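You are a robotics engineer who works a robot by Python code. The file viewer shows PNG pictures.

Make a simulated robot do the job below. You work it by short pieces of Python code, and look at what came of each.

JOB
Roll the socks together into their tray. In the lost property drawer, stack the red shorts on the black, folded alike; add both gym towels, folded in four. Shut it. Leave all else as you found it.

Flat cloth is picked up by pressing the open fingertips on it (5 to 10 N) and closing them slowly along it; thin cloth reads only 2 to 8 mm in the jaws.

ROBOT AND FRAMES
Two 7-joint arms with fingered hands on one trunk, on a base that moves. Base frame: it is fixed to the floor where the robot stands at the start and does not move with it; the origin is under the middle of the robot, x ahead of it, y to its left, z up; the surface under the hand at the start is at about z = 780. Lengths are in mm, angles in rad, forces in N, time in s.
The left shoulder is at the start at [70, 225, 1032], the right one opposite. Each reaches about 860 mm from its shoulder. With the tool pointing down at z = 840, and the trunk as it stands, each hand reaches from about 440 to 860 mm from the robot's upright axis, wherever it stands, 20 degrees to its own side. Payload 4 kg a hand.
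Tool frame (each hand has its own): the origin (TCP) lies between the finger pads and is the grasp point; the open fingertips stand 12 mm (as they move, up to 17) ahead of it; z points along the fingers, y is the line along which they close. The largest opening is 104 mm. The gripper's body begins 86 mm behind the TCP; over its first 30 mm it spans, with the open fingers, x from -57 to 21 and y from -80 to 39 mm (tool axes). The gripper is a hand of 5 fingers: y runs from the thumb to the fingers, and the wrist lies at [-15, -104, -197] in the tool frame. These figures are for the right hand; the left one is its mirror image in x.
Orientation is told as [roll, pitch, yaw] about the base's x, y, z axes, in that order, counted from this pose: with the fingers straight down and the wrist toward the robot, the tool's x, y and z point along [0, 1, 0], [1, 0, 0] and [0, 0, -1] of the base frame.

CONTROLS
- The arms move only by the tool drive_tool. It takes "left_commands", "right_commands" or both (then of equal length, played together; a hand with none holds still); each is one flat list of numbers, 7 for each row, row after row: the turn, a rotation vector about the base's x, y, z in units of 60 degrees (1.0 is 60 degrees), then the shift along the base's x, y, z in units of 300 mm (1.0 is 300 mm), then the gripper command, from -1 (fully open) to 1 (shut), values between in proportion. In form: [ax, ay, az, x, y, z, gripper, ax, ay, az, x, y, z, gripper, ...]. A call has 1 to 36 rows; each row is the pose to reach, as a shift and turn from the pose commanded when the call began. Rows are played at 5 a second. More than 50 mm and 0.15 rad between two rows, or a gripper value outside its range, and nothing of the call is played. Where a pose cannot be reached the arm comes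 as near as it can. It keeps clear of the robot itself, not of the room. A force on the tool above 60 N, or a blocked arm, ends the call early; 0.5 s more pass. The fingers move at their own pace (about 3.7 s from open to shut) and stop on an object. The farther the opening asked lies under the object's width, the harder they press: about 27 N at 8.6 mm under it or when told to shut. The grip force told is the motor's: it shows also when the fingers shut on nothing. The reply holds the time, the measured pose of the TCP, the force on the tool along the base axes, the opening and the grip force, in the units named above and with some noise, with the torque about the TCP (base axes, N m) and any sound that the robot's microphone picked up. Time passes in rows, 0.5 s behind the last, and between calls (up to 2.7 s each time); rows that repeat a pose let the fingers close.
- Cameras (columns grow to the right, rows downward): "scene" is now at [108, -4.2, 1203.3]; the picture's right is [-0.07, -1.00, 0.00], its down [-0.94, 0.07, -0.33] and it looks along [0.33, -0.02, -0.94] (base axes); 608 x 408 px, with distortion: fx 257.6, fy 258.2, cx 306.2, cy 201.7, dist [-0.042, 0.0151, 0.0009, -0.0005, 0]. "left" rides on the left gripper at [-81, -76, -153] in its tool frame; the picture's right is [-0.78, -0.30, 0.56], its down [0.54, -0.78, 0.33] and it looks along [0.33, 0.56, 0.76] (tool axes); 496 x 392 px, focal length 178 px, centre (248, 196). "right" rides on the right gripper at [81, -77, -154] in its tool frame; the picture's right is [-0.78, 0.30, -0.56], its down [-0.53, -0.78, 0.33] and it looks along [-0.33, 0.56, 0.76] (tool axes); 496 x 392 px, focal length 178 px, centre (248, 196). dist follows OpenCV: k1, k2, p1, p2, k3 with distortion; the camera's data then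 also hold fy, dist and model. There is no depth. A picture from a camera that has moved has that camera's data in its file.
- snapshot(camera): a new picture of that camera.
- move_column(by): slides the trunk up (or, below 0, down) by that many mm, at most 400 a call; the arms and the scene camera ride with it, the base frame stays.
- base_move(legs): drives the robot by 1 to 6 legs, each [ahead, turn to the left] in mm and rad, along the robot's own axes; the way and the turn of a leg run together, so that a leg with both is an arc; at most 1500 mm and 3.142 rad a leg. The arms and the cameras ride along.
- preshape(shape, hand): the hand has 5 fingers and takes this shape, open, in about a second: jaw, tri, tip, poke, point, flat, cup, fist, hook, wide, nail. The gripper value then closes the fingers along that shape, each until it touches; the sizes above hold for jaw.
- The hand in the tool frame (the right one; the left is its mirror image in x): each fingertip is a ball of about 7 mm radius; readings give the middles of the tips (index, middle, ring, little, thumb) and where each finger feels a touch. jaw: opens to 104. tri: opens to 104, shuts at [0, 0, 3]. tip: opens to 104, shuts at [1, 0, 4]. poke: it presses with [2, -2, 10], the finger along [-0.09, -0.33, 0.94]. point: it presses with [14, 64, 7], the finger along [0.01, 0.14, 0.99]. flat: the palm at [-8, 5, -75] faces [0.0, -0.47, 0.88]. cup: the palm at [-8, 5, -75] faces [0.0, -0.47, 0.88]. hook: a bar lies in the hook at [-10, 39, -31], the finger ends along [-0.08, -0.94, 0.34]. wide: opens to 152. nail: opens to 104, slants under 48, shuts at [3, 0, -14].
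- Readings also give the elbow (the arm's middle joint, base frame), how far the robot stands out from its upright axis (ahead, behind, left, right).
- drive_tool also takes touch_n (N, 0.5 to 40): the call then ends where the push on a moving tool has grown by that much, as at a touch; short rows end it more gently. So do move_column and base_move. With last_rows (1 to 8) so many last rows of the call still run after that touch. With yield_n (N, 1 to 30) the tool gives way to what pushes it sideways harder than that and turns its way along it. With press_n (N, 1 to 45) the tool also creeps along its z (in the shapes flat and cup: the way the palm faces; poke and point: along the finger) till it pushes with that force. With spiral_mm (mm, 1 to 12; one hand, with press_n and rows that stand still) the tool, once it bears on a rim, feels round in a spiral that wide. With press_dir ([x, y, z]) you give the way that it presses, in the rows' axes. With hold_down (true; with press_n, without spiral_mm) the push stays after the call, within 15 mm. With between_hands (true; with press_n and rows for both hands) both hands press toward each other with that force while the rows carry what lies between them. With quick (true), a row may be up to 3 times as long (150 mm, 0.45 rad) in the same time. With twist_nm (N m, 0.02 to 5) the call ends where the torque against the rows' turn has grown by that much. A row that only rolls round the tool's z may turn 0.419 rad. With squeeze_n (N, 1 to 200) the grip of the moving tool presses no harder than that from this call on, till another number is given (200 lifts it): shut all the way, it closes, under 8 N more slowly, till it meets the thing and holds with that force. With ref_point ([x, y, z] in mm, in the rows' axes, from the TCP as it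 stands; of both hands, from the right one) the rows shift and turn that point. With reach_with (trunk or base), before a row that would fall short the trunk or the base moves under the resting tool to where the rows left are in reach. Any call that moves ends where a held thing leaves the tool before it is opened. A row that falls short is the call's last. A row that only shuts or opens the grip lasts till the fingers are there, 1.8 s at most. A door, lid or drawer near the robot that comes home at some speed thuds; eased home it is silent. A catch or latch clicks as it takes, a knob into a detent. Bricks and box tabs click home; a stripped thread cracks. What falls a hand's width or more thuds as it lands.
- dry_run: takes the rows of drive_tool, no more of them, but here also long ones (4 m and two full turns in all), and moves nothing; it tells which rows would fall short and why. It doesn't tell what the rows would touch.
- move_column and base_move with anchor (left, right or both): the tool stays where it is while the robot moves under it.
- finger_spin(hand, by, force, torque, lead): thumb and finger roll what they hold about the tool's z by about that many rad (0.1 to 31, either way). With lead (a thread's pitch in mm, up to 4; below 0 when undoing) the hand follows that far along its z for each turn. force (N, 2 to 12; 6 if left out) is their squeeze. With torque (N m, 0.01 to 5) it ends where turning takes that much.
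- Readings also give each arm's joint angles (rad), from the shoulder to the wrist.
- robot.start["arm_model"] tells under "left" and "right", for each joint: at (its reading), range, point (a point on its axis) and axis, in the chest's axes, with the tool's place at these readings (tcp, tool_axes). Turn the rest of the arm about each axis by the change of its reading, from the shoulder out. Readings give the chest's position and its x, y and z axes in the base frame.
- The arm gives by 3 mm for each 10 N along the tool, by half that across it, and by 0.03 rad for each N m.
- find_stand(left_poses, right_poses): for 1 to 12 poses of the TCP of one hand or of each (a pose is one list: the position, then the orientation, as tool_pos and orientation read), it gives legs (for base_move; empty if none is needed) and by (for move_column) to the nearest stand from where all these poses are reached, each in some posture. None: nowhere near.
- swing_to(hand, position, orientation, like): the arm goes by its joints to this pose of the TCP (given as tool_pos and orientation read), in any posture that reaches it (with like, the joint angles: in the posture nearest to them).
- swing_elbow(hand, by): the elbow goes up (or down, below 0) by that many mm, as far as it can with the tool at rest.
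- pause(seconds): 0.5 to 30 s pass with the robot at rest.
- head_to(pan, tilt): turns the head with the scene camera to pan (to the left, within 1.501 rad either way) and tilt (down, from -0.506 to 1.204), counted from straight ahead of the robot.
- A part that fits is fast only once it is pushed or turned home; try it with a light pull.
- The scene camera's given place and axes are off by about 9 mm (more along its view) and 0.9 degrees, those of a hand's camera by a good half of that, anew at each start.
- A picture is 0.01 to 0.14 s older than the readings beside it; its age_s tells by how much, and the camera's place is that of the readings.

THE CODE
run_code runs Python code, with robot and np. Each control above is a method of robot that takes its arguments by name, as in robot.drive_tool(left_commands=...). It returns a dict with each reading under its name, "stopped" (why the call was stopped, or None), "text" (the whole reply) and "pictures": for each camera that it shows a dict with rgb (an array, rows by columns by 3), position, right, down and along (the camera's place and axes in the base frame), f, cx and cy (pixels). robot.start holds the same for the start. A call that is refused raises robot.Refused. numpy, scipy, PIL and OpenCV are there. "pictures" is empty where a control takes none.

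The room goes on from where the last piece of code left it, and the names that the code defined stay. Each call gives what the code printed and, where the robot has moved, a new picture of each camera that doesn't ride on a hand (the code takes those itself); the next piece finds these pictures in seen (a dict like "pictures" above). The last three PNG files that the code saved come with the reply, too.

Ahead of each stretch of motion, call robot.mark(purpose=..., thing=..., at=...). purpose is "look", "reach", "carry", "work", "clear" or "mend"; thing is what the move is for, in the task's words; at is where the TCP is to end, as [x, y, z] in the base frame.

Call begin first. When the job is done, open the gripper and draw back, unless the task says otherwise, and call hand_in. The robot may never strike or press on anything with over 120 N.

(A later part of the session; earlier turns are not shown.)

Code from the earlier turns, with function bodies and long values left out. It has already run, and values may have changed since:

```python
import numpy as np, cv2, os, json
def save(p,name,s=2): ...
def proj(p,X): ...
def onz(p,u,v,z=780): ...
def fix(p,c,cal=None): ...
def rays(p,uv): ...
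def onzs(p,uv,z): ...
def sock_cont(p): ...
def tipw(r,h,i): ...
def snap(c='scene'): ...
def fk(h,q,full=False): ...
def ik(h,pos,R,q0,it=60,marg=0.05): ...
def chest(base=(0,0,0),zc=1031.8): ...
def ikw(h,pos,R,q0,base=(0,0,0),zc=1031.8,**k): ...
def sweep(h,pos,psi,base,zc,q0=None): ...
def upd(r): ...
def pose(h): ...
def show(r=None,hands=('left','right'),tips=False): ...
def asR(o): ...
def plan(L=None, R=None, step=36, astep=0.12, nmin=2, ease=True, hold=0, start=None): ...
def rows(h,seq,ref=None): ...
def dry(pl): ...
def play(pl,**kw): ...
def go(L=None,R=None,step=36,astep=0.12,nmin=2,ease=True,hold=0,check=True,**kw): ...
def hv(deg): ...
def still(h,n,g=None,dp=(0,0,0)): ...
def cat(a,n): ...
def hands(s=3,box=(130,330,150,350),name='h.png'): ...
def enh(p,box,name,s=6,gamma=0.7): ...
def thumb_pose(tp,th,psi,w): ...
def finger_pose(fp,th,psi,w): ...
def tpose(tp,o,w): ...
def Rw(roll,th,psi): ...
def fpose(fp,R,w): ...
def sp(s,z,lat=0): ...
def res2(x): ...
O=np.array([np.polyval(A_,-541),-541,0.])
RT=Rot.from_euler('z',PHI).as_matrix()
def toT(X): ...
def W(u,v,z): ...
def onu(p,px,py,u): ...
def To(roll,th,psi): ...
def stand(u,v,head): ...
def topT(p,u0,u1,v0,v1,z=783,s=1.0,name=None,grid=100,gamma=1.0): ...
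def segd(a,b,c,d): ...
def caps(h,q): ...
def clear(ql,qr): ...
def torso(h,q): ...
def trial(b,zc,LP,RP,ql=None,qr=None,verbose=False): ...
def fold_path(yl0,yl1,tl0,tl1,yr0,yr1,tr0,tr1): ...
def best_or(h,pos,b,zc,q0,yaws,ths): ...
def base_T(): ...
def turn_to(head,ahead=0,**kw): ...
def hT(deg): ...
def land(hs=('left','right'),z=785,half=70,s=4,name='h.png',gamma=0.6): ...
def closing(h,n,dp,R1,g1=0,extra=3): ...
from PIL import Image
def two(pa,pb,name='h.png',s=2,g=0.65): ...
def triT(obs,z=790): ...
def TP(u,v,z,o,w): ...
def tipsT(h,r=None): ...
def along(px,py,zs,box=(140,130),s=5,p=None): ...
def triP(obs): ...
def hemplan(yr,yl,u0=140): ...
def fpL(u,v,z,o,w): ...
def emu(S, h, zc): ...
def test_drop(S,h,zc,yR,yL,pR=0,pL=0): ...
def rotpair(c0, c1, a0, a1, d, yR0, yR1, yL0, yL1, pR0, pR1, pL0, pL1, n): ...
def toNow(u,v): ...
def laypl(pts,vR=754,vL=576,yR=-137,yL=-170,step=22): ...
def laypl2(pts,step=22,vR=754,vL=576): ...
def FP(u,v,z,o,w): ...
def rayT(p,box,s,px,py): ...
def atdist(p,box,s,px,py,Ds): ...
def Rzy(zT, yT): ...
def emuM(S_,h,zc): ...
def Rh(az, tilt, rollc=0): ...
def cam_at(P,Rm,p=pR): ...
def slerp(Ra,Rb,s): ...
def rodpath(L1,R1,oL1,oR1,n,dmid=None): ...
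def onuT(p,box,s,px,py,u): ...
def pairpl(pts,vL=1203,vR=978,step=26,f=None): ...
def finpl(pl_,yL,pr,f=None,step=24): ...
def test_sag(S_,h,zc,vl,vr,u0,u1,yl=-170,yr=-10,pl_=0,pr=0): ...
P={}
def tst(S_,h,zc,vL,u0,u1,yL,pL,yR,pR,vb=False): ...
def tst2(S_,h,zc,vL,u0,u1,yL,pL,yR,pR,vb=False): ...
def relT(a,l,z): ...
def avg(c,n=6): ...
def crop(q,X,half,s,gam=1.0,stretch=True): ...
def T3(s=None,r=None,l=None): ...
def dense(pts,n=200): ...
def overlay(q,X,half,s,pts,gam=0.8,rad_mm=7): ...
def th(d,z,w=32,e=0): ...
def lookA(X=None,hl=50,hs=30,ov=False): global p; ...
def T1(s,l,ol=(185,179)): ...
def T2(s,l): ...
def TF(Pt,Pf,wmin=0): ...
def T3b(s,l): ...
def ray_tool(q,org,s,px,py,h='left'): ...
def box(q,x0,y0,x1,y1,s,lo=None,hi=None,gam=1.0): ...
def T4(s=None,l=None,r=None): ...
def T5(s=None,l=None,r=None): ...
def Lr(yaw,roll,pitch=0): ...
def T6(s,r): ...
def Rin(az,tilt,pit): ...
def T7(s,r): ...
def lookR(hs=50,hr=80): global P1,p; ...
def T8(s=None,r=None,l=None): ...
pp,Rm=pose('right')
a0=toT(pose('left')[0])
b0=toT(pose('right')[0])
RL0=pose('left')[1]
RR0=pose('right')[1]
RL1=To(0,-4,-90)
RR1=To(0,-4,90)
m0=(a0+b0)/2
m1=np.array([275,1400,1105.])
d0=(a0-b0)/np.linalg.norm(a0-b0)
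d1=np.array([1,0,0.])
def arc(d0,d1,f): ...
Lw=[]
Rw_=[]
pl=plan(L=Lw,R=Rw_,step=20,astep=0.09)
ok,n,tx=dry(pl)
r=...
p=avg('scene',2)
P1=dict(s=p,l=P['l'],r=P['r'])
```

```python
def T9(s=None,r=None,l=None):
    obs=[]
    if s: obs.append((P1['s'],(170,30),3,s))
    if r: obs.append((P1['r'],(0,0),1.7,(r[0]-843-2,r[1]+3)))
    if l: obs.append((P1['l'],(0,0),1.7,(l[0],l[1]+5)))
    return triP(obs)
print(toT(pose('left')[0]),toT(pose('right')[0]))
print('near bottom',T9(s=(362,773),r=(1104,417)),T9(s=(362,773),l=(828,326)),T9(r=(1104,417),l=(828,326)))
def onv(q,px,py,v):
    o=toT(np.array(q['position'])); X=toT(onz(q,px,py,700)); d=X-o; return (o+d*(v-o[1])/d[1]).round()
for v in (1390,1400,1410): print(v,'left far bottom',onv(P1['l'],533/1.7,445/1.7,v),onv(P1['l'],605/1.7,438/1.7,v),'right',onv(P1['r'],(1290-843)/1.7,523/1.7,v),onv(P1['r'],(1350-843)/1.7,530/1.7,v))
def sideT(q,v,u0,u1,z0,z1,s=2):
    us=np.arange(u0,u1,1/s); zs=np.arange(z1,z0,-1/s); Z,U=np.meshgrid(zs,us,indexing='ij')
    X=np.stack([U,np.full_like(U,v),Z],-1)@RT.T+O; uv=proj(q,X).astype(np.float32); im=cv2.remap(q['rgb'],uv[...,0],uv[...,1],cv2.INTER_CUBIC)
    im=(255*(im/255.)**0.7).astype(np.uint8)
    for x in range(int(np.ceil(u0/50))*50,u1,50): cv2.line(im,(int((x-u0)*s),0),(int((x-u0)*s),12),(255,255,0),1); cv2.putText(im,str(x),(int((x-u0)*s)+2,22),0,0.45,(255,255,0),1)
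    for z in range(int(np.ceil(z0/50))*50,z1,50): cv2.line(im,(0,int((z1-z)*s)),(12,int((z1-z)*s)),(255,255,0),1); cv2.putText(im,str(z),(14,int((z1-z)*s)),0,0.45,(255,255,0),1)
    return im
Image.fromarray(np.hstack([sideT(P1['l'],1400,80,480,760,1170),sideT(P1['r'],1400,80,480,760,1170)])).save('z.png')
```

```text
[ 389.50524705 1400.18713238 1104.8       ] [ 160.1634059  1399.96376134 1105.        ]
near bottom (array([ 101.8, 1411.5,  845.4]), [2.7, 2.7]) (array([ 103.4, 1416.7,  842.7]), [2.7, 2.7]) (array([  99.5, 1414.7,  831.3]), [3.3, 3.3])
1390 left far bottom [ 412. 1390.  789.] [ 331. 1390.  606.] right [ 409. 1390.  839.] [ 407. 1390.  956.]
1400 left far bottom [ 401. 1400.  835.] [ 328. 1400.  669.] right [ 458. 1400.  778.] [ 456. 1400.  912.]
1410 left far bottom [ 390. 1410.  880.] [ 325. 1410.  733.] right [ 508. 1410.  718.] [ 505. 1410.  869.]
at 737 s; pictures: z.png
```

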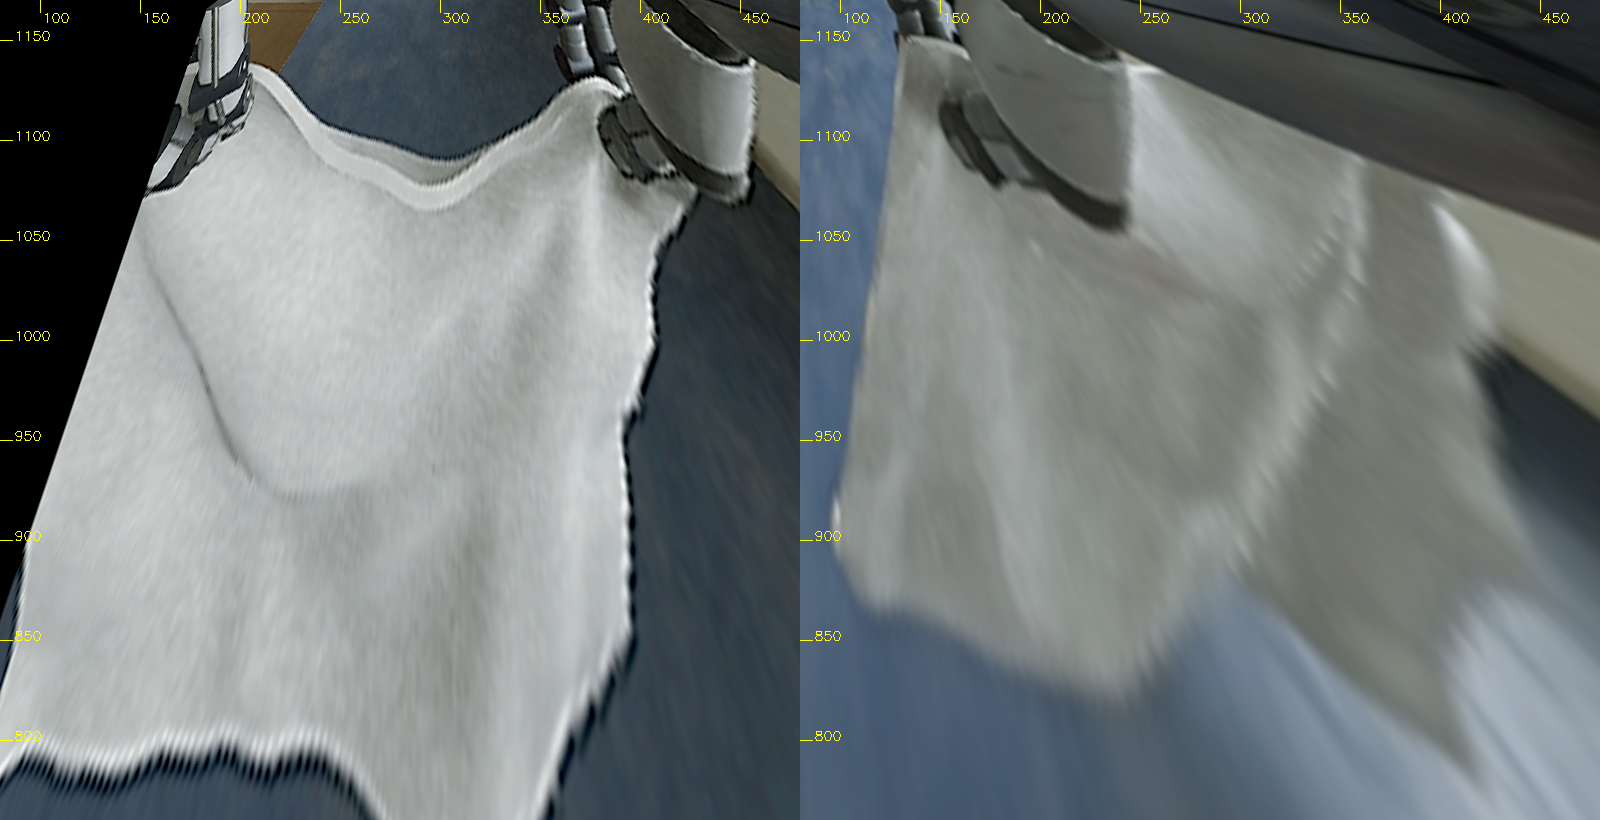

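```python
uL,uR=390,140
pl=plan(L=[(W(uL,1490,1092),To(0,-4,-90),None)],R=[(W(uR,1490,1072),To(0,-4,90),None)],step=10); ok,n,tx=dry(pl); print(ok,n,tx if not ok else '')
if ok:
    r=play(pl); show(r)
    p=avg('scene',1); P['r']=avg('right',1); P['l']=avg('left',1); P1=dict(s=p,l=P['l'],r=P['r'])
    Image.fromarray(np.hstack([sideT(P1['l'],1490,80,480,760,1170),box(p,150,40,355,313,3,10,190)[:820] if False else cv2.resize(box(p,150,40,355,313,3,10,190),(615,820))])).save('z.png')
    save(np.hstack([P['l']['rgb'],P['r']['rgb']]),'h.png',1.7)
```

```text
True 12 
t 739.4 stopped: None | base [-190.2, 716.4, 0.276] chest z 1156.3
  left [374.2, 997.7, 1091.7] [ -0.5  -3.7 -73.8] F [-3.0, -2.9, 1.0] w 0.0 gf 18.3 elb [63.0, 1171.0, 1200.0]
  right [137.8, 927.2, 1072.4] [ -0.2  -3.9 106.6] F [4.9, -0.4, 1.2] w 2.9 gf 18.3 elb [259.0, 576.0, 1083.0]
  * left joints allow a turn about the tool's z of [0.698, -3.491]
  * right joints allow a turn about the tool's z of [2.967, -2.618]
at 740 s; pictures: scene, z.png, h.png
```

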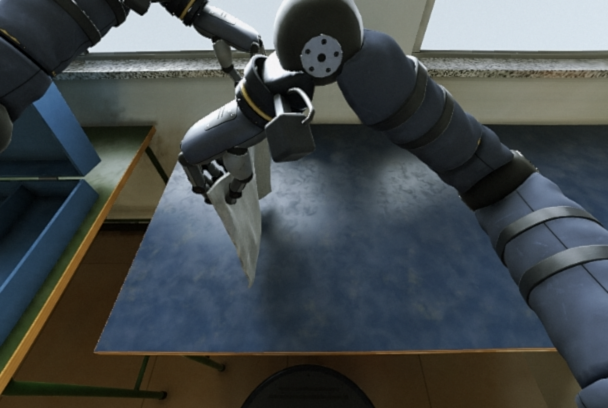

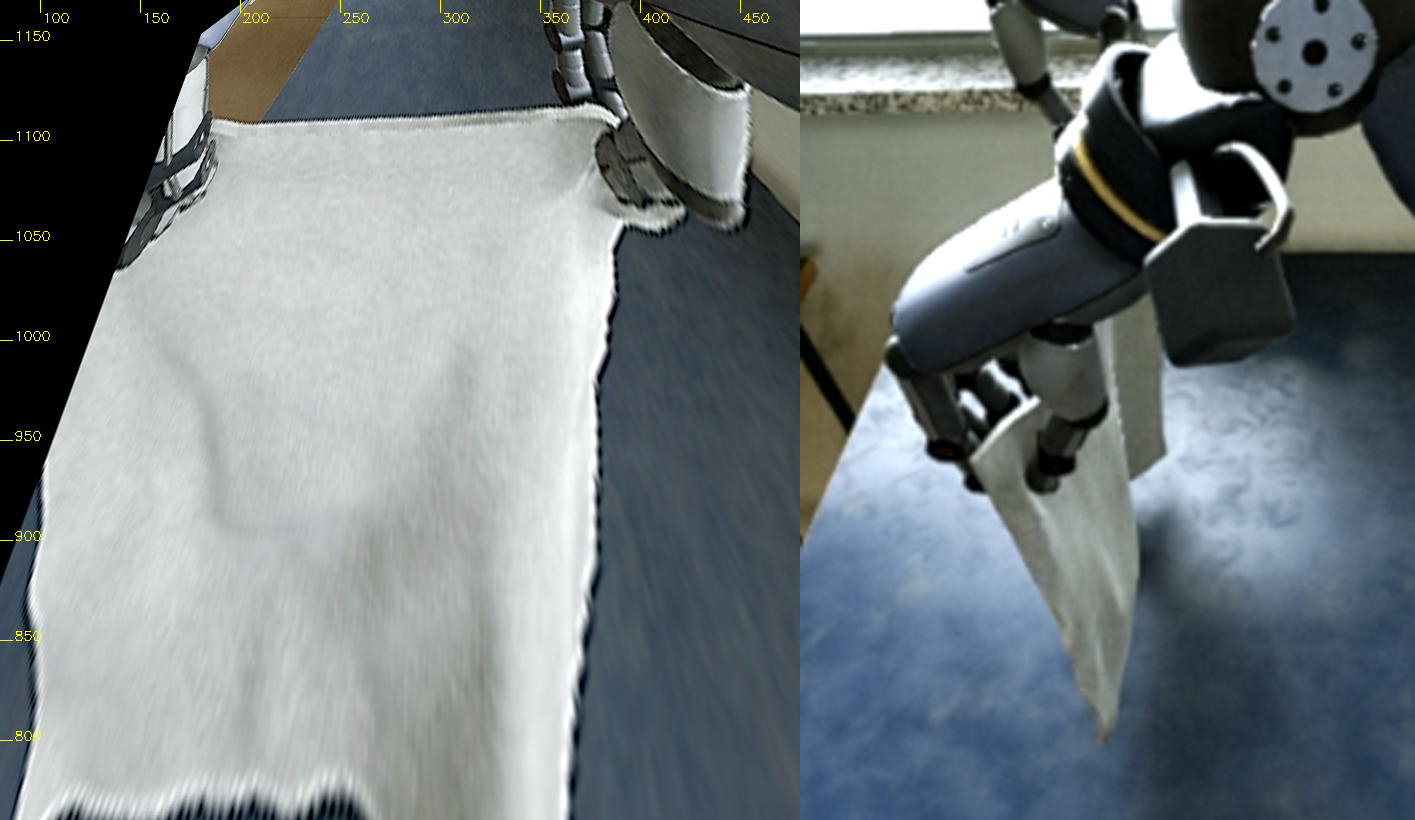

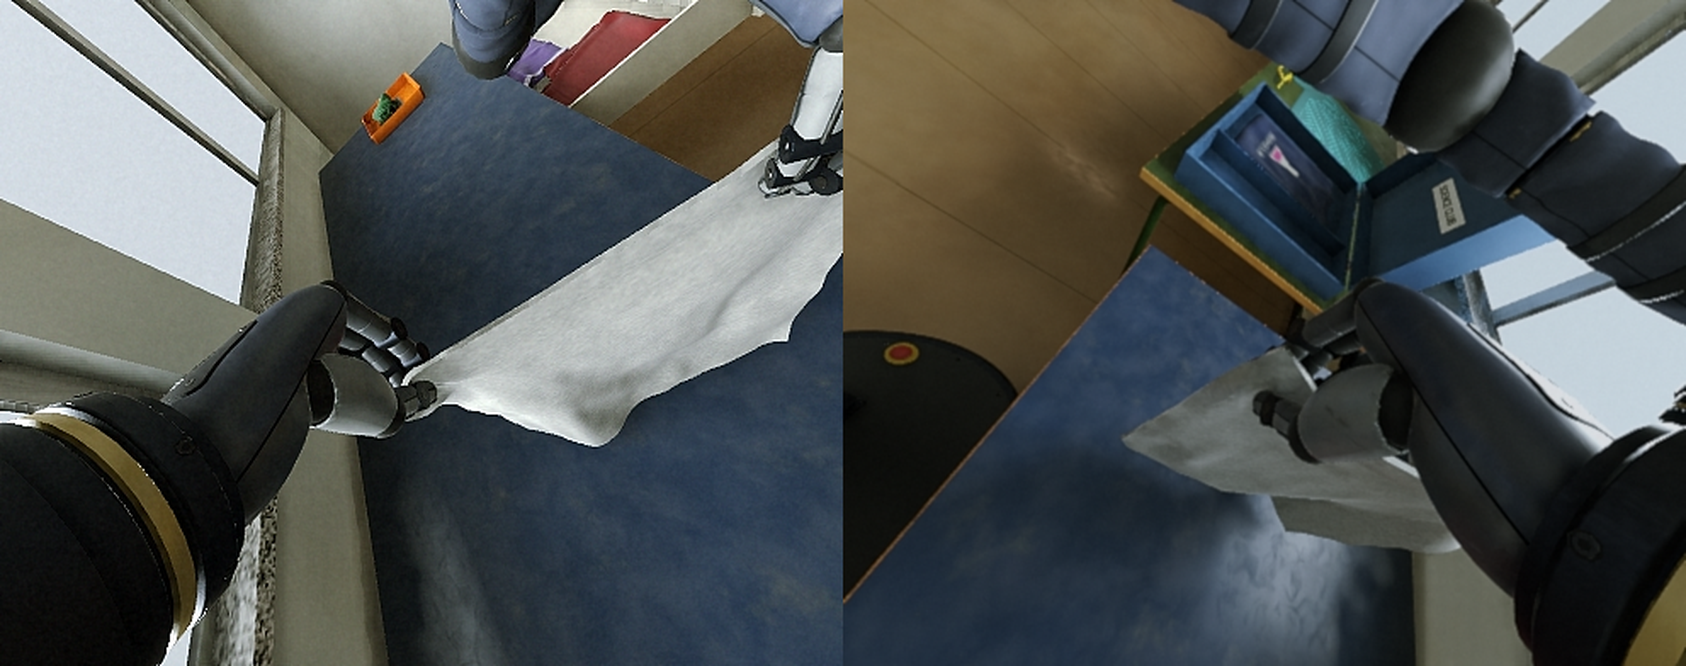

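```python
uL,uR=383,144
r=go(L=[(W(uL,1490,1090),To(0,-4,-90),None)],R=[(W(uR,1490,1072),To(0,-4,90),None)],step=5); show(r)
```

```text
t 743.7 stopped: None | base [-190.2, 716.4, 0.276] chest z 1156.3
  left [369.9, 996.6, 1090.4] [  0.3  -4.2 -73.4] F [-0.9, -0.7, 0.4] w 0.0 gf 18.4 elb [57.0, 1179.0, 1198.0]
  right [138.5, 927.6, 1071.5] [  0.3  -3.9 106.7] F [1.6, -0.3, 1.1] w 2.9 gf 18.1 elb [259.0, 576.0, 1082.0]
  * left joints allow a turn about the tool's z of [0.698, -3.665]
  * right joints allow a turn about the tool's z of [2.967, -2.618]
at 744 s; pictures: scene
```

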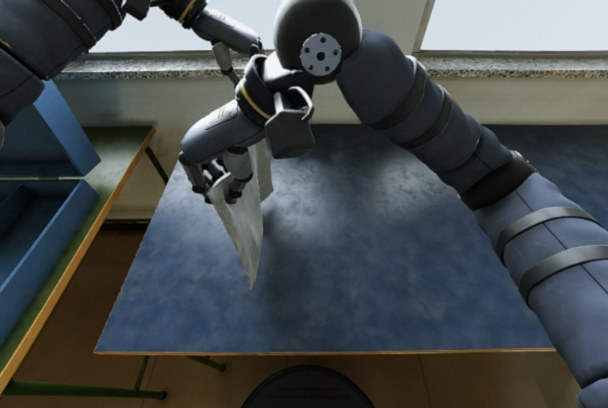

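```python
p=avg('scene',2); P['r']=avg('right',2); P['l']=avg('left',2); P1=dict(s=p,l=P['l'],r=P['r'])
Image.fromarray(box(p,190,120,310,300,5,10,190)).save('z.png')
save(np.hstack([P['l']['rgb'],P['r']['rgb']]),'h.png',1.7)
```

```text
at 744 s; pictures: z.png, h.png
```

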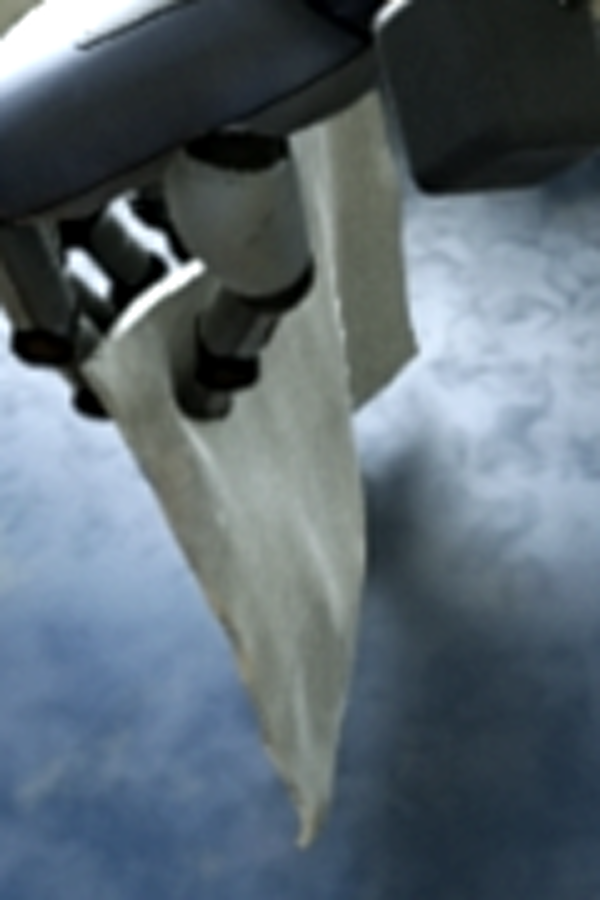

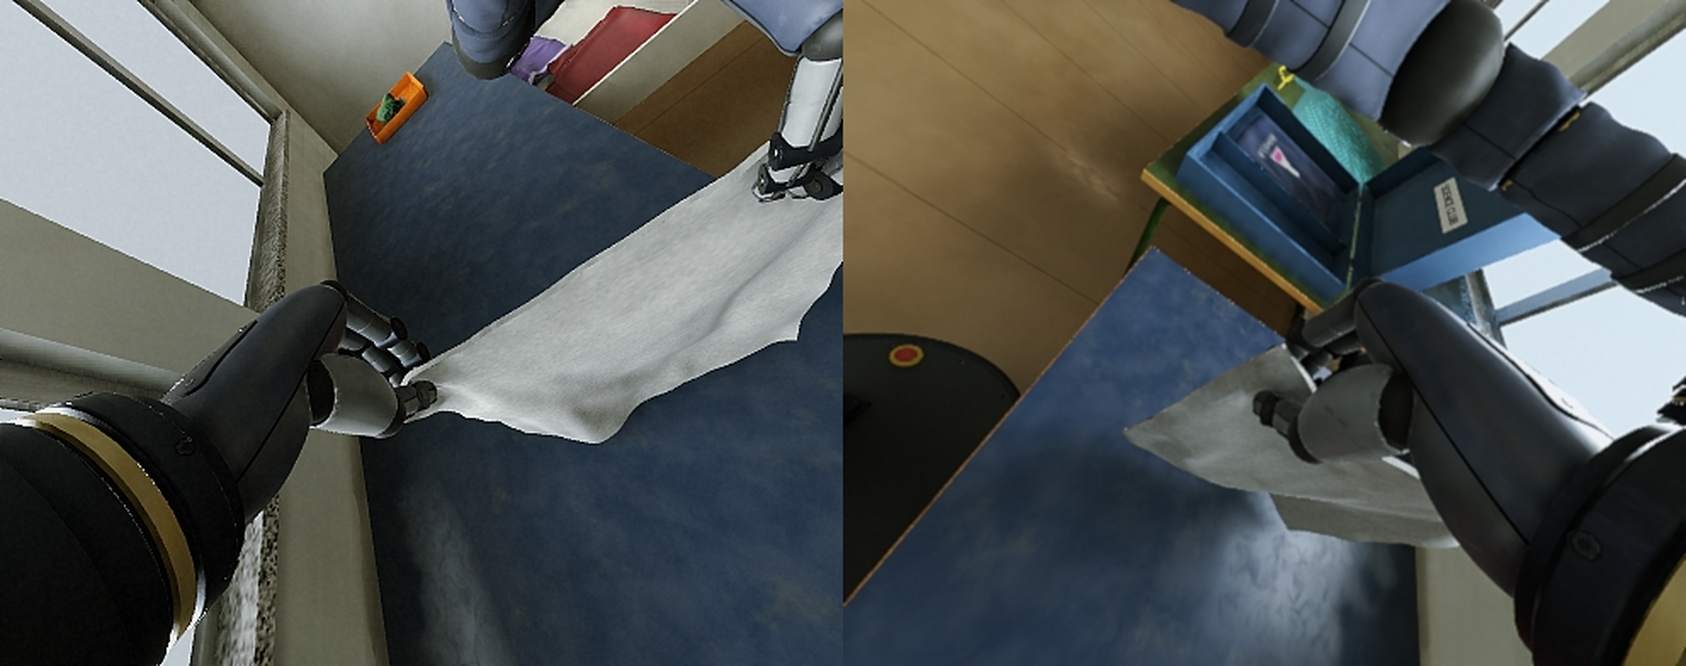

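```python
def T9(s=None,r=None,l=None):
    obs=[]
    if s: obs.append((P1['s'],(190,120),5,s))
    if r: obs.append((P1['r'],(0,0),1.7,(r[0]-843-2,r[1]+3)))
    if l: obs.append((P1['l'],(0,0),1.7,(l[0],l[1]+5)))
    return triP(obs)
print(toT(pose('left')[0]),toT(pose('right')[0]))
print('near',T9(s=(303,848),r=(1124,432)),T9(s=(303,848),l=(797,340)))
print('far',T9(s=(418,352),r=(1286,530)))
for X in ([380,1470,810],[370,1455,810]): print(proj(P1['l'],W(*X)[None])*1.7)
b=dense([(797,340),(750,350),(700,375),(640,402),(620,432),(600,443)],200)
c=dense([(1124,432),(1160,462),(1220,488),(1270,494),(1300,497)],200)
for l in [(750,350),(700,375),(660,392),(640,402)]:
    best=min(((T9(r=tuple(q),l=l),q) for q in c),key=lambda x:x[0][1][0]); print('bottom',l,best[1].round(),best[0])
```

```text
[ 384.1564017  1489.96619371 1090.4       ] [ 142.68806662 1490.02236735 1071.5       ]
near (array([ 108.7, 1496.1,  818.1]), [1.9, 1.9]) (array([ 113.4, 1504. ,  802.1]), [2.7, 2.7])
far (array([ 291.5, 1453. ,  918.4]), [0.8, 0.8])
[[538.74677753 426.27577897]]
[[539.79509028 412.9635664 ]]
bottom (750, 350) [1140.  447.] (array([ 139.8, 1492.9,  782.9]), [0.1, 0.1])
bottom (700, 375) [1165.  465.] (array([ 187.9, 1489.9,  758.3]), [0.1, 0.1])
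bottom (660, 392) [1192.  479.] (array([ 234.4, 1487.8,  755.3]), [0.1, 0.1])
bottom (640, 402) [1208.  485.] (array([ 260.7, 1488.8,  755.6]), [0.0, 0.0])
at 744 s; pictures: none, as the robot has not moved
```

```python
robot.mark(purpose='work',thing='white gym towel',at=[float(x) for x in W(143,1400,800)])
path=[(1478,1073),(1420,1051),(1378,1028),(1335,985),(1290,932)]
pl=plan(L=[(W(384,v,z),To(0,-4,-90),None) for v,z in path],R=[(W(144,v,z-20),To(0,-4,90),None) for v,z in path],step=12); ok,n,tx=dry(pl); print(ok,n,tx if not ok else '')
if ok:
    r=play(pl); show(r)
    p=avg('scene',2); P['r']=avg('right',2); P['l']=avg('left',2); P1=dict(s=p,l=P['l'],r=P['r'])
    Image.fromarray(np.hstack([topT(q,50,470,1230,1530,783,2.0,None,50,0.8) for q in (p,P['l'])])).save('top.png')
    save(np.hstack([P['l']['rgb'],P['r']['rgb']]),'h.png',1.7)
```

```text
True 24 
t 749.0 stopped: None | base [-190.2, 716.4, 0.276] chest z 1157.6
  left [426.8, 804.5, 931.8] [  0.1  -4.1 -73.3] F [-1.3, 0.1, 0.5] w 0.0 gf 18.7 elb [130.0, 1063.0, 1128.0]
  right [196.4, 735.4, 912.0] [ 1.000e-01 -4.300e+00  1.067e+02] F [0.8, 1.2, 2.5] w 2.9 gf 17.5 elb [172.0, 342.0, 998.0]
  * left joints allow a turn about the tool's z of [0.349, -2.618]
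  * right joints allow a turn about the tool's z of [1.047, -3.142]
at 749 s; pictures: scene, top.png, h.png
```

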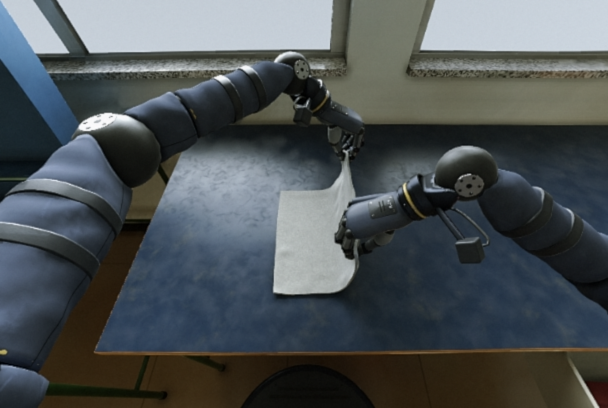

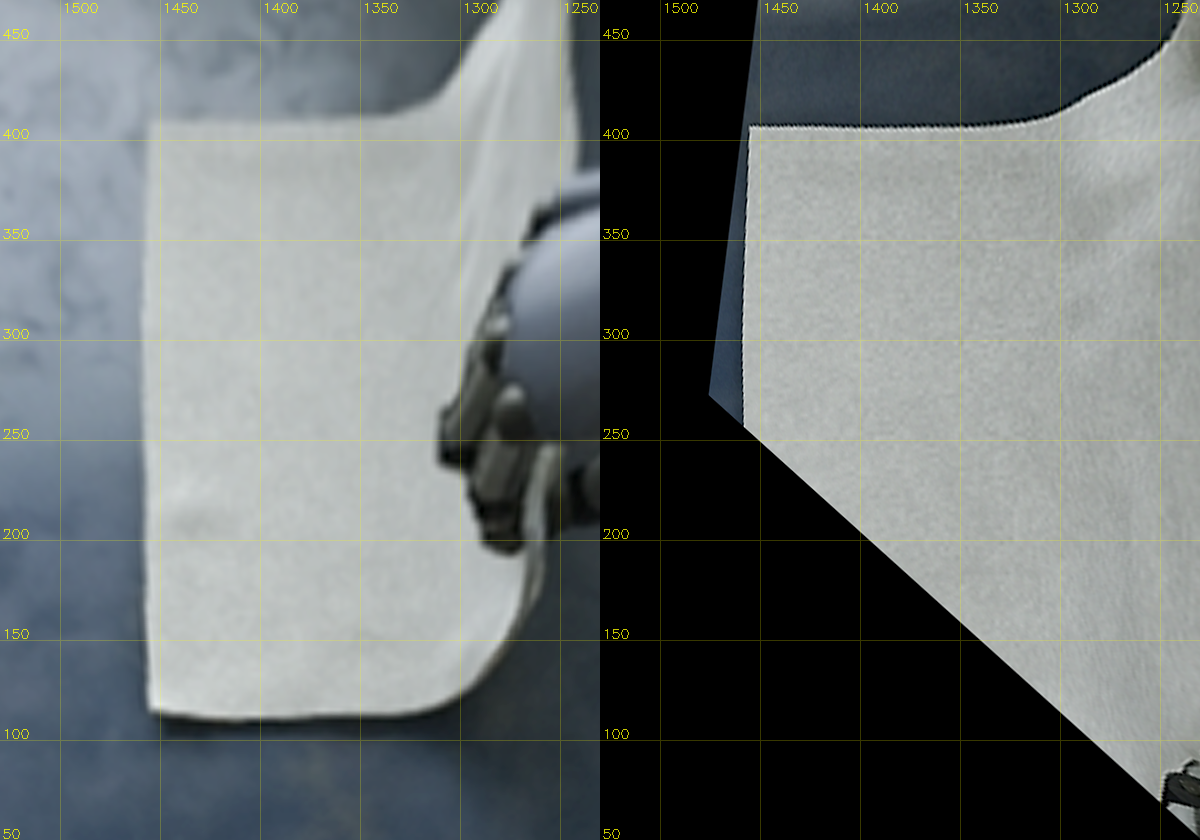

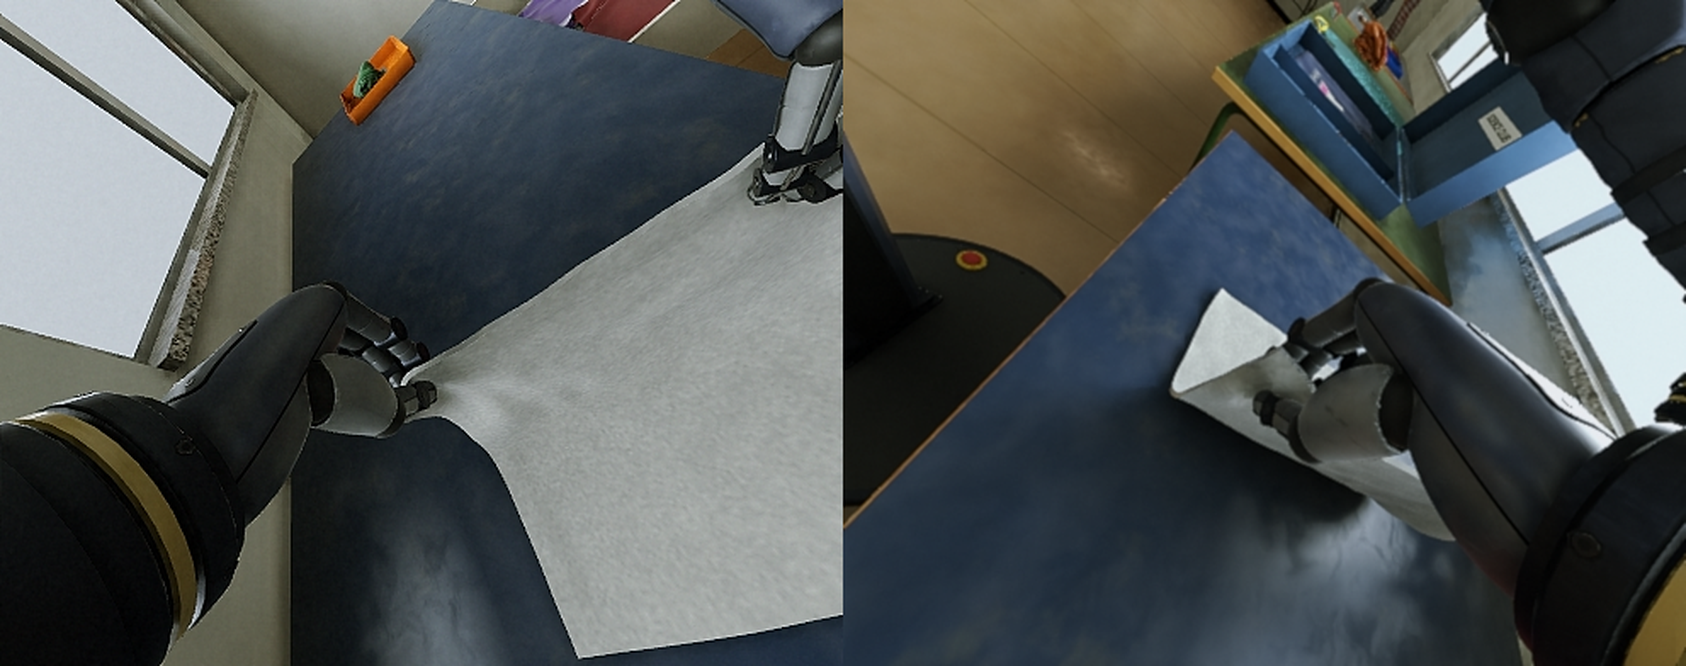

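```python
Lp=[(1330,914,-10),(1370,877,-20),(1410,836,-30),(1436,808,-35)]
Rp=[(1327,894,2),(1360,862,10),(1393,829,17),(1416,807,22)]
pl=plan(L=[(W(384,v,z),To(0,t,-90),None) for v,z,t in Lp],R=[(W(144,v,z),To(0,t,90),None) for v,z,t in Rp],step=12,astep=0.07); ok,n,tx=dry(pl); print(ok,n,tx if not ok else '')
if ok:
    r=play(pl); show(r); print(tipsT('left')); print(tipsT('right'))
    p=avg('scene',2); P['r']=avg('right',2); P['l']=avg('left',2); P1=dict(s=p,l=P['l'],r=P['r'])
    Image.fromarray(np.hstack([topT(q,50,470,1250,1520,787,2.0,None,50,0.8) for q in (p,P['l'],P['r'])])).save('top.png')
    hands(3,(130,330,150,400))
```

```text
True 18 
t 753.3 stopped: None | base [-190.2, 716.4, 0.276] chest z 1157.7
  left [384.9, 945.3, 807.8] [ -0.1 -34.8 -73.1] F [-0.7, -0.7, 0.8] w 0.0 gf 18.2 elb [44.0, 1134.0, 996.0]
  right [160.8, 857.7, 807.3] [1.000e-01 2.190e+01 1.069e+02] F [1.1, -0.2, 0.4] w 2.9 gf 17.8 elb [210.0, 537.0, 966.0]
  * left joints allow a turn about the tool's z of [0.349, -1.047]
  * right joints allow a turn about the tool's z of [1.222, -2.094]
[[375.1, 1426.4, 809.4], [394.8, 1430.0, 809.0], [411.2, 1436.6, 808.6], [427.1, 1441.0, 819.6], [382.7, 1438.6, 804.5]]
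[[137.8, 1423.4, 800.1], [154.4, 1420.7, 802.4], [171.0, 1420.0, 805.9], [186.3, 1424.3, 816.7], [143.5, 1411.6, 808.8]]
at 753 s; pictures: scene, top.png, h.png
```

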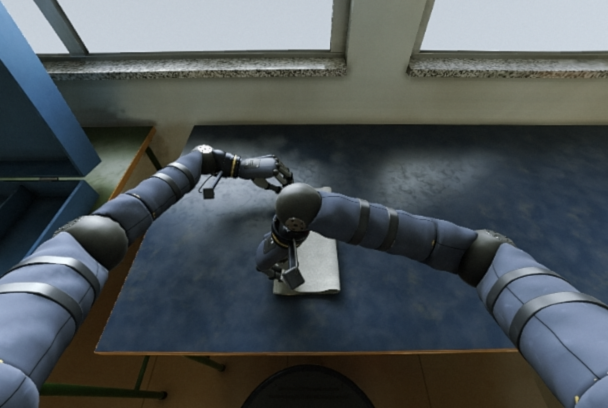

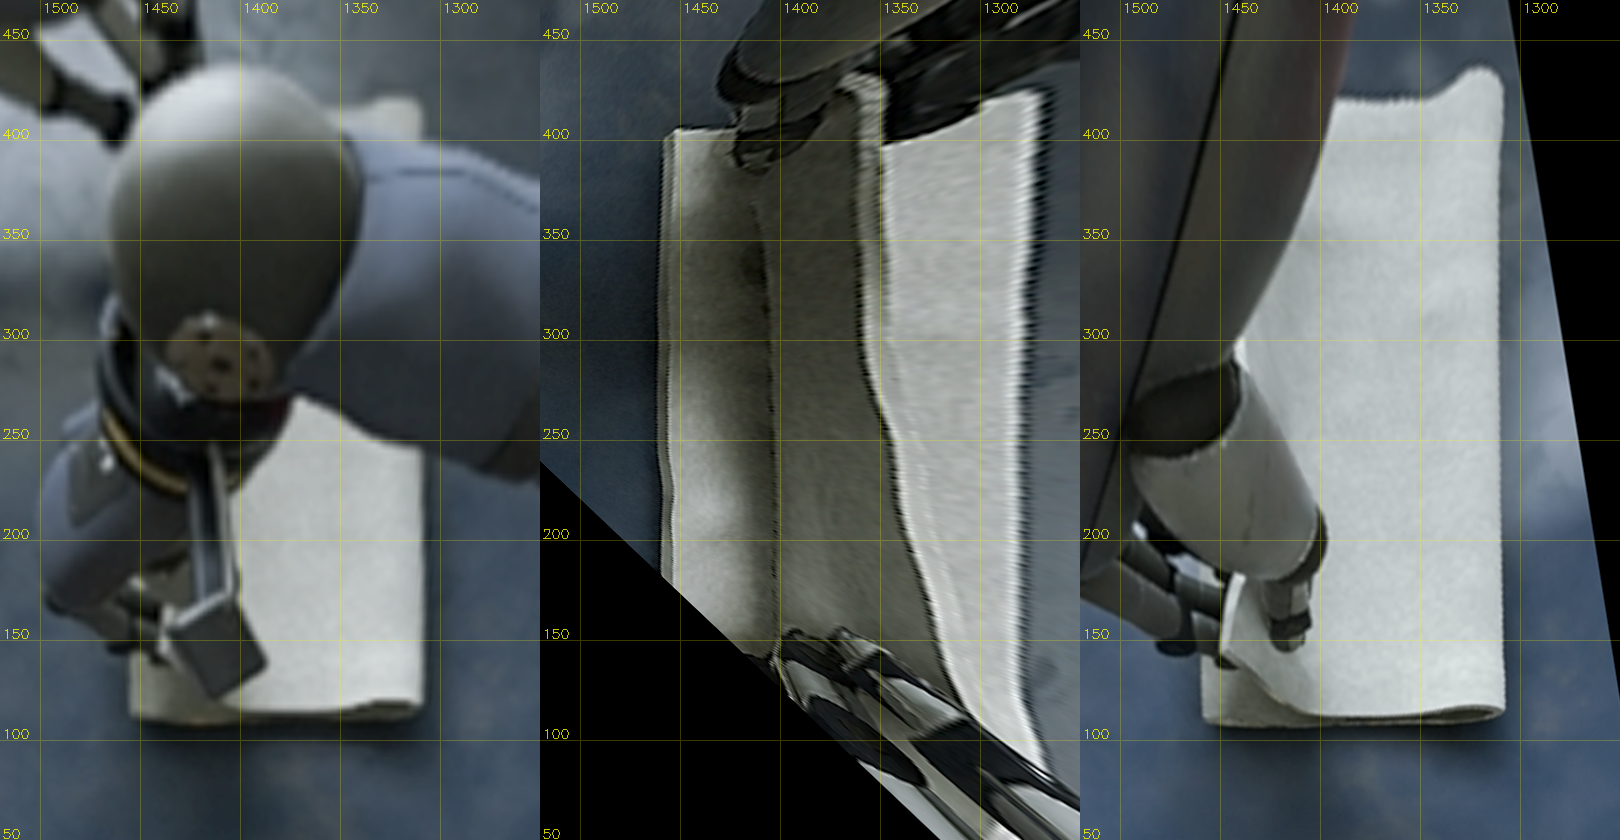

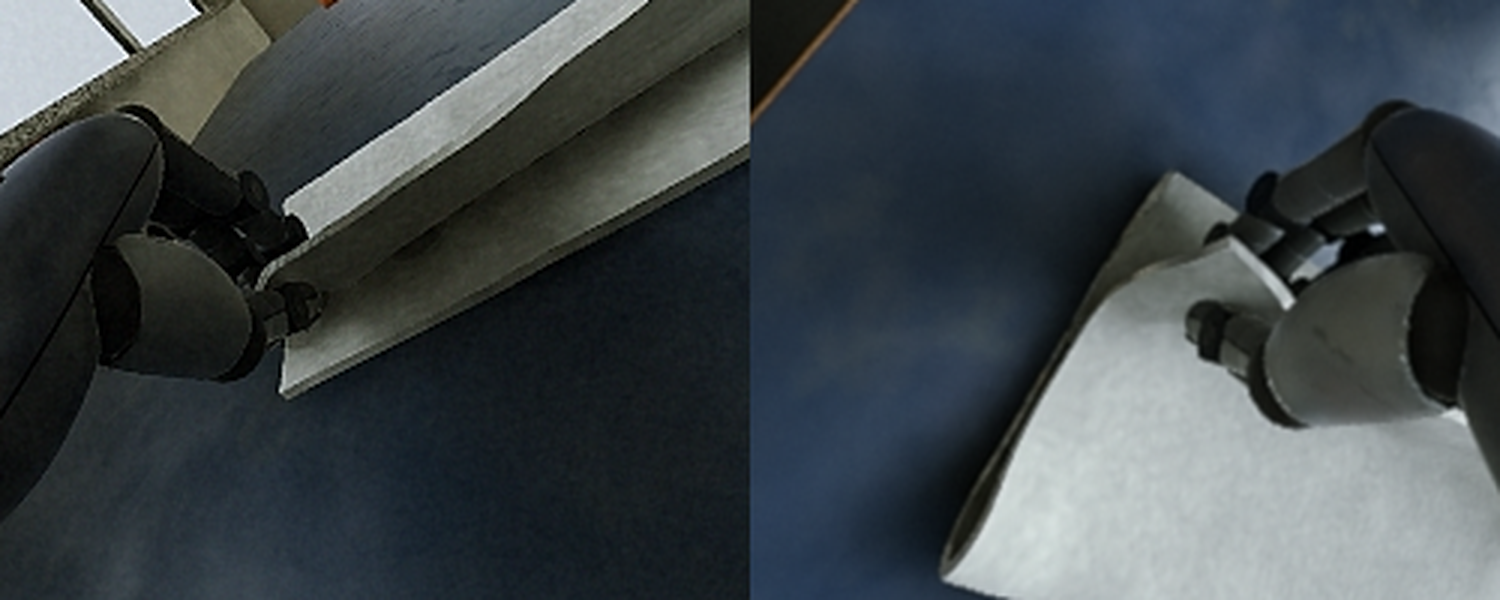

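```python
robot.mark(purpose='clear',thing='white gym towel',at=[float(x) for x in W(200,1440,900)])
oL=To(0,-35,-90); oR=To(0,22,90)
pl1=plan(L=[(W(384,1450,815),oL,30)],R=[(W(144,1430,813),oR,30)],nmin=7,ease=False)
st={h:pl1[h][-1] for h in pl1}
pl2=plan(L=[(W(384,1485,828),oL,46),(W(375,1540,880),To(0,-25,-75),56)],R=[(W(144,1468,826),oR,46),(W(150,1480,880),To(0,10,75),56)],step=16,start=st)
pl={h:pl1[h]+pl2[h] for h in pl1}; ok,n,tx=dry(pl); print(ok,n,tx if not ok else '')
if ok:
    r=play(pl); show(r)
    p=avg('scene',2); P['r']=avg('right',2); P['l']=avg('left',2); P1=dict(s=p,l=P['l'],r=P['r'])
    Image.fromarray(np.hstack([topT(q,50,470,1250,1520,787,2.0,None,50,0.8) for q in (p,P['l'],P['r'])])).save('top.png')
```

```text
True 16 
t 757.1 stopped: None | base [-190.2, 716.4, 0.276] chest z 1157.9
  left [347.6, 1042.1, 880.7] [  0.1 -25.3 -58.5] F [0.3, 0.3, -0.9] w 55.1 gf 0.1 elb [-41.0, 1230.0, 1049.0]
  right [148.7, 920.4, 880.0] [-0.2 10.3 91.3] F [-1.2, 0.9, -1.1] w 55.1 gf 0.1 elb [209.0, 571.0, 971.0]
  * left joints allow a turn about the tool's z of [1.92, -0.524]
  * right joints allow a turn about the tool's z of [2.094, -2.269]
at 757 s; pictures: scene, top.png
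```

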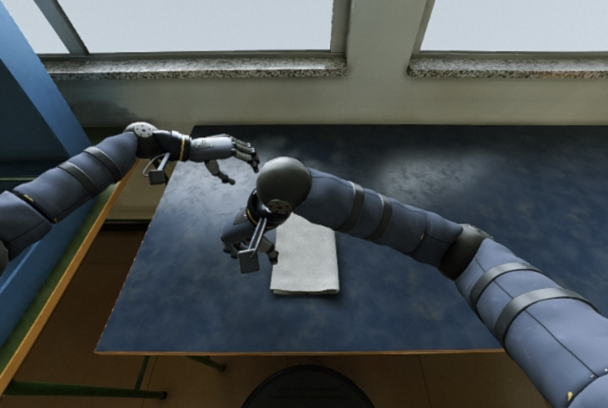

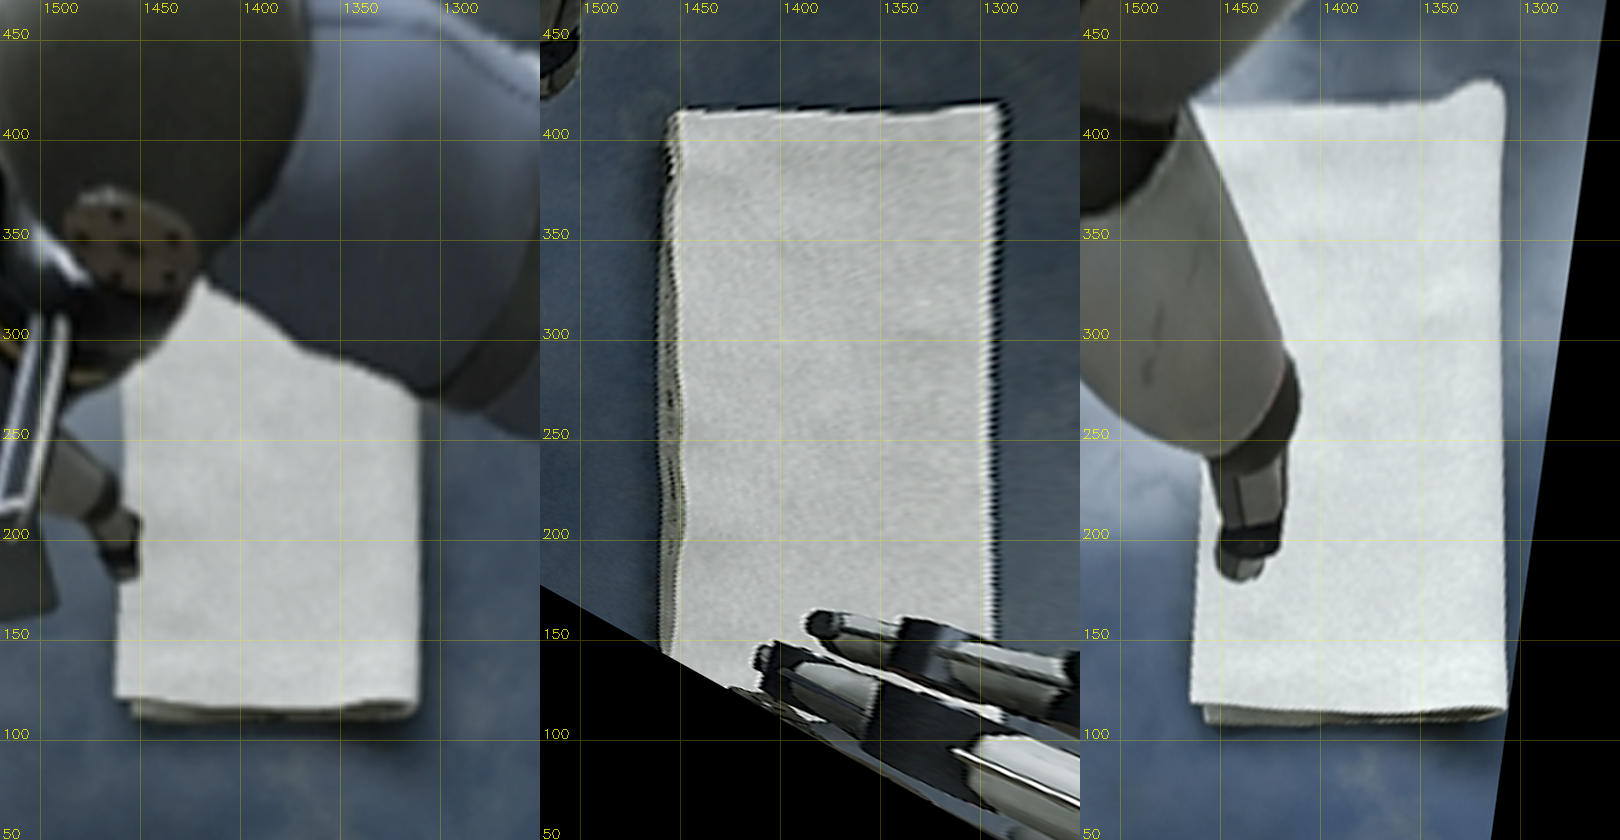

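```python
robot.mark(purpose='reach',thing='white gym towel',at=[float(x) for x in W(264,1388,797)])
oR=To(0,-1.5,0)
pl=plan(L=[(W(290,1620,970),To(0,-15,-52),60),(W(200,1690,1060),To(0,-8,-34),60),(W(190,1700,1075),To(0,-6,-30),60)],
        R=[(W(215,1430,870),To(0,4,38),68),(W(264,1388,820),oR,70),(W(264,1388,802),oR,70)],step=28)
ok,n,tx=dry(pl); print(ok,n,tx if not ok else '')
if ok:
    r=play(pl); show(r); print(tipsT('right'))
    robot.mark(purpose='work',thing='white gym towel',at=[float(x) for x in W(264,1388,797)])
    r=play({'right':still('right',5,None,(0,0,-5))},press_n=8); show(r,('right',)); print(tipsT('right'))
    r=play({'right':closing('right',15,(0,0,0),To(0,-5,0))},press_n=8,squeeze_n=18); show(r,('right',)); print(tipsT('right'))
    p=avg('scene',2); P['r']=avg('right',2); P['l']=avg('left',2); P1=dict(s=p,l=P['l'],r=P['r'])
    Image.fromarray(np.hstack([topT(q,50,470,1250,1520,789,2.0,None,50,0.8) for q in (p,P['l'],P['r'])])).save('top.png')
    save(P['r']['rgb'][100:392,60:400],'h.png',2.6)
```

```text
True 14 
t 760.4 stopped: None | base [-190.2, 716.4, 0.276] chest z 1157.3
  left [123.5, 1142.5, 1075.1] [ -0.1  -6.1 -13.4] F [0.6, 0.0, 0.6] w 58.9 gf 0.2 elb [-280.0, 1266.0, 1167.0]
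  right [283.7, 864.2, 801.9] [ 0.2 -1.6 16.9] F [-1.4, -0.4, 3.6] w 70.5 gf 0.1 elb [163.0, 519.0, 911.0]
  * left joints allow a turn about the tool's z of [3.316, -2.793]
  * right joints allow a turn about the tool's z of [0.698, -4.014]
[[305.8, 1393.3, 799.7], [305.9, 1376.6, 798.7], [306.0, 1360.0, 803.0], [303.2, 1346.0, 814.7], [221.9, 1387.6, 797.6]]
t 761.7 stopped: None | base [-190.2, 716.4, 0.276] chest z 1157.3
  right [283.9, 864.6, 796.9] [ 0.3 -1.6 16.9] F [-1.4, 0.0, 8.1] w 70.5 gf 0.1 elb [161.0, 518.0, 910.0]
  * right joints allow a turn about the tool's z of [0.698, -4.014]
[[306.2, 1393.6, 794.7], [306.2, 1376.9, 793.7], [306.3, 1360.3, 797.9], [303.5, 1346.3, 809.7], [222.2, 1387.9, 792.6]]
t 765.7 stopped: None | base [-190.2, 716.4, 0.276] chest z 1157.3
  right [284.3, 864.6, 794.9] [-0.1 -5.5 16.4] F [-1.8, -0.8, 8.2] w 18.8 gf 18.0 elb [157.0, 515.0, 906.0]
  * left_mean force [0.66, 0.05, 0.57]
  * right_mean force [-1.71, -1.2, 8.12]
  * right joints allow a turn about the tool's z of [0.698, -4.189]
[[281.6, 1394.1, 792.0], [282.5, 1377.0, 793.4], [278.6, 1360.1, 796.8], [277.9, 1344.4, 808.2], [260.2, 1389.4, 795.3]]
at 766 s; pictures: scene, top.png, h.png
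```

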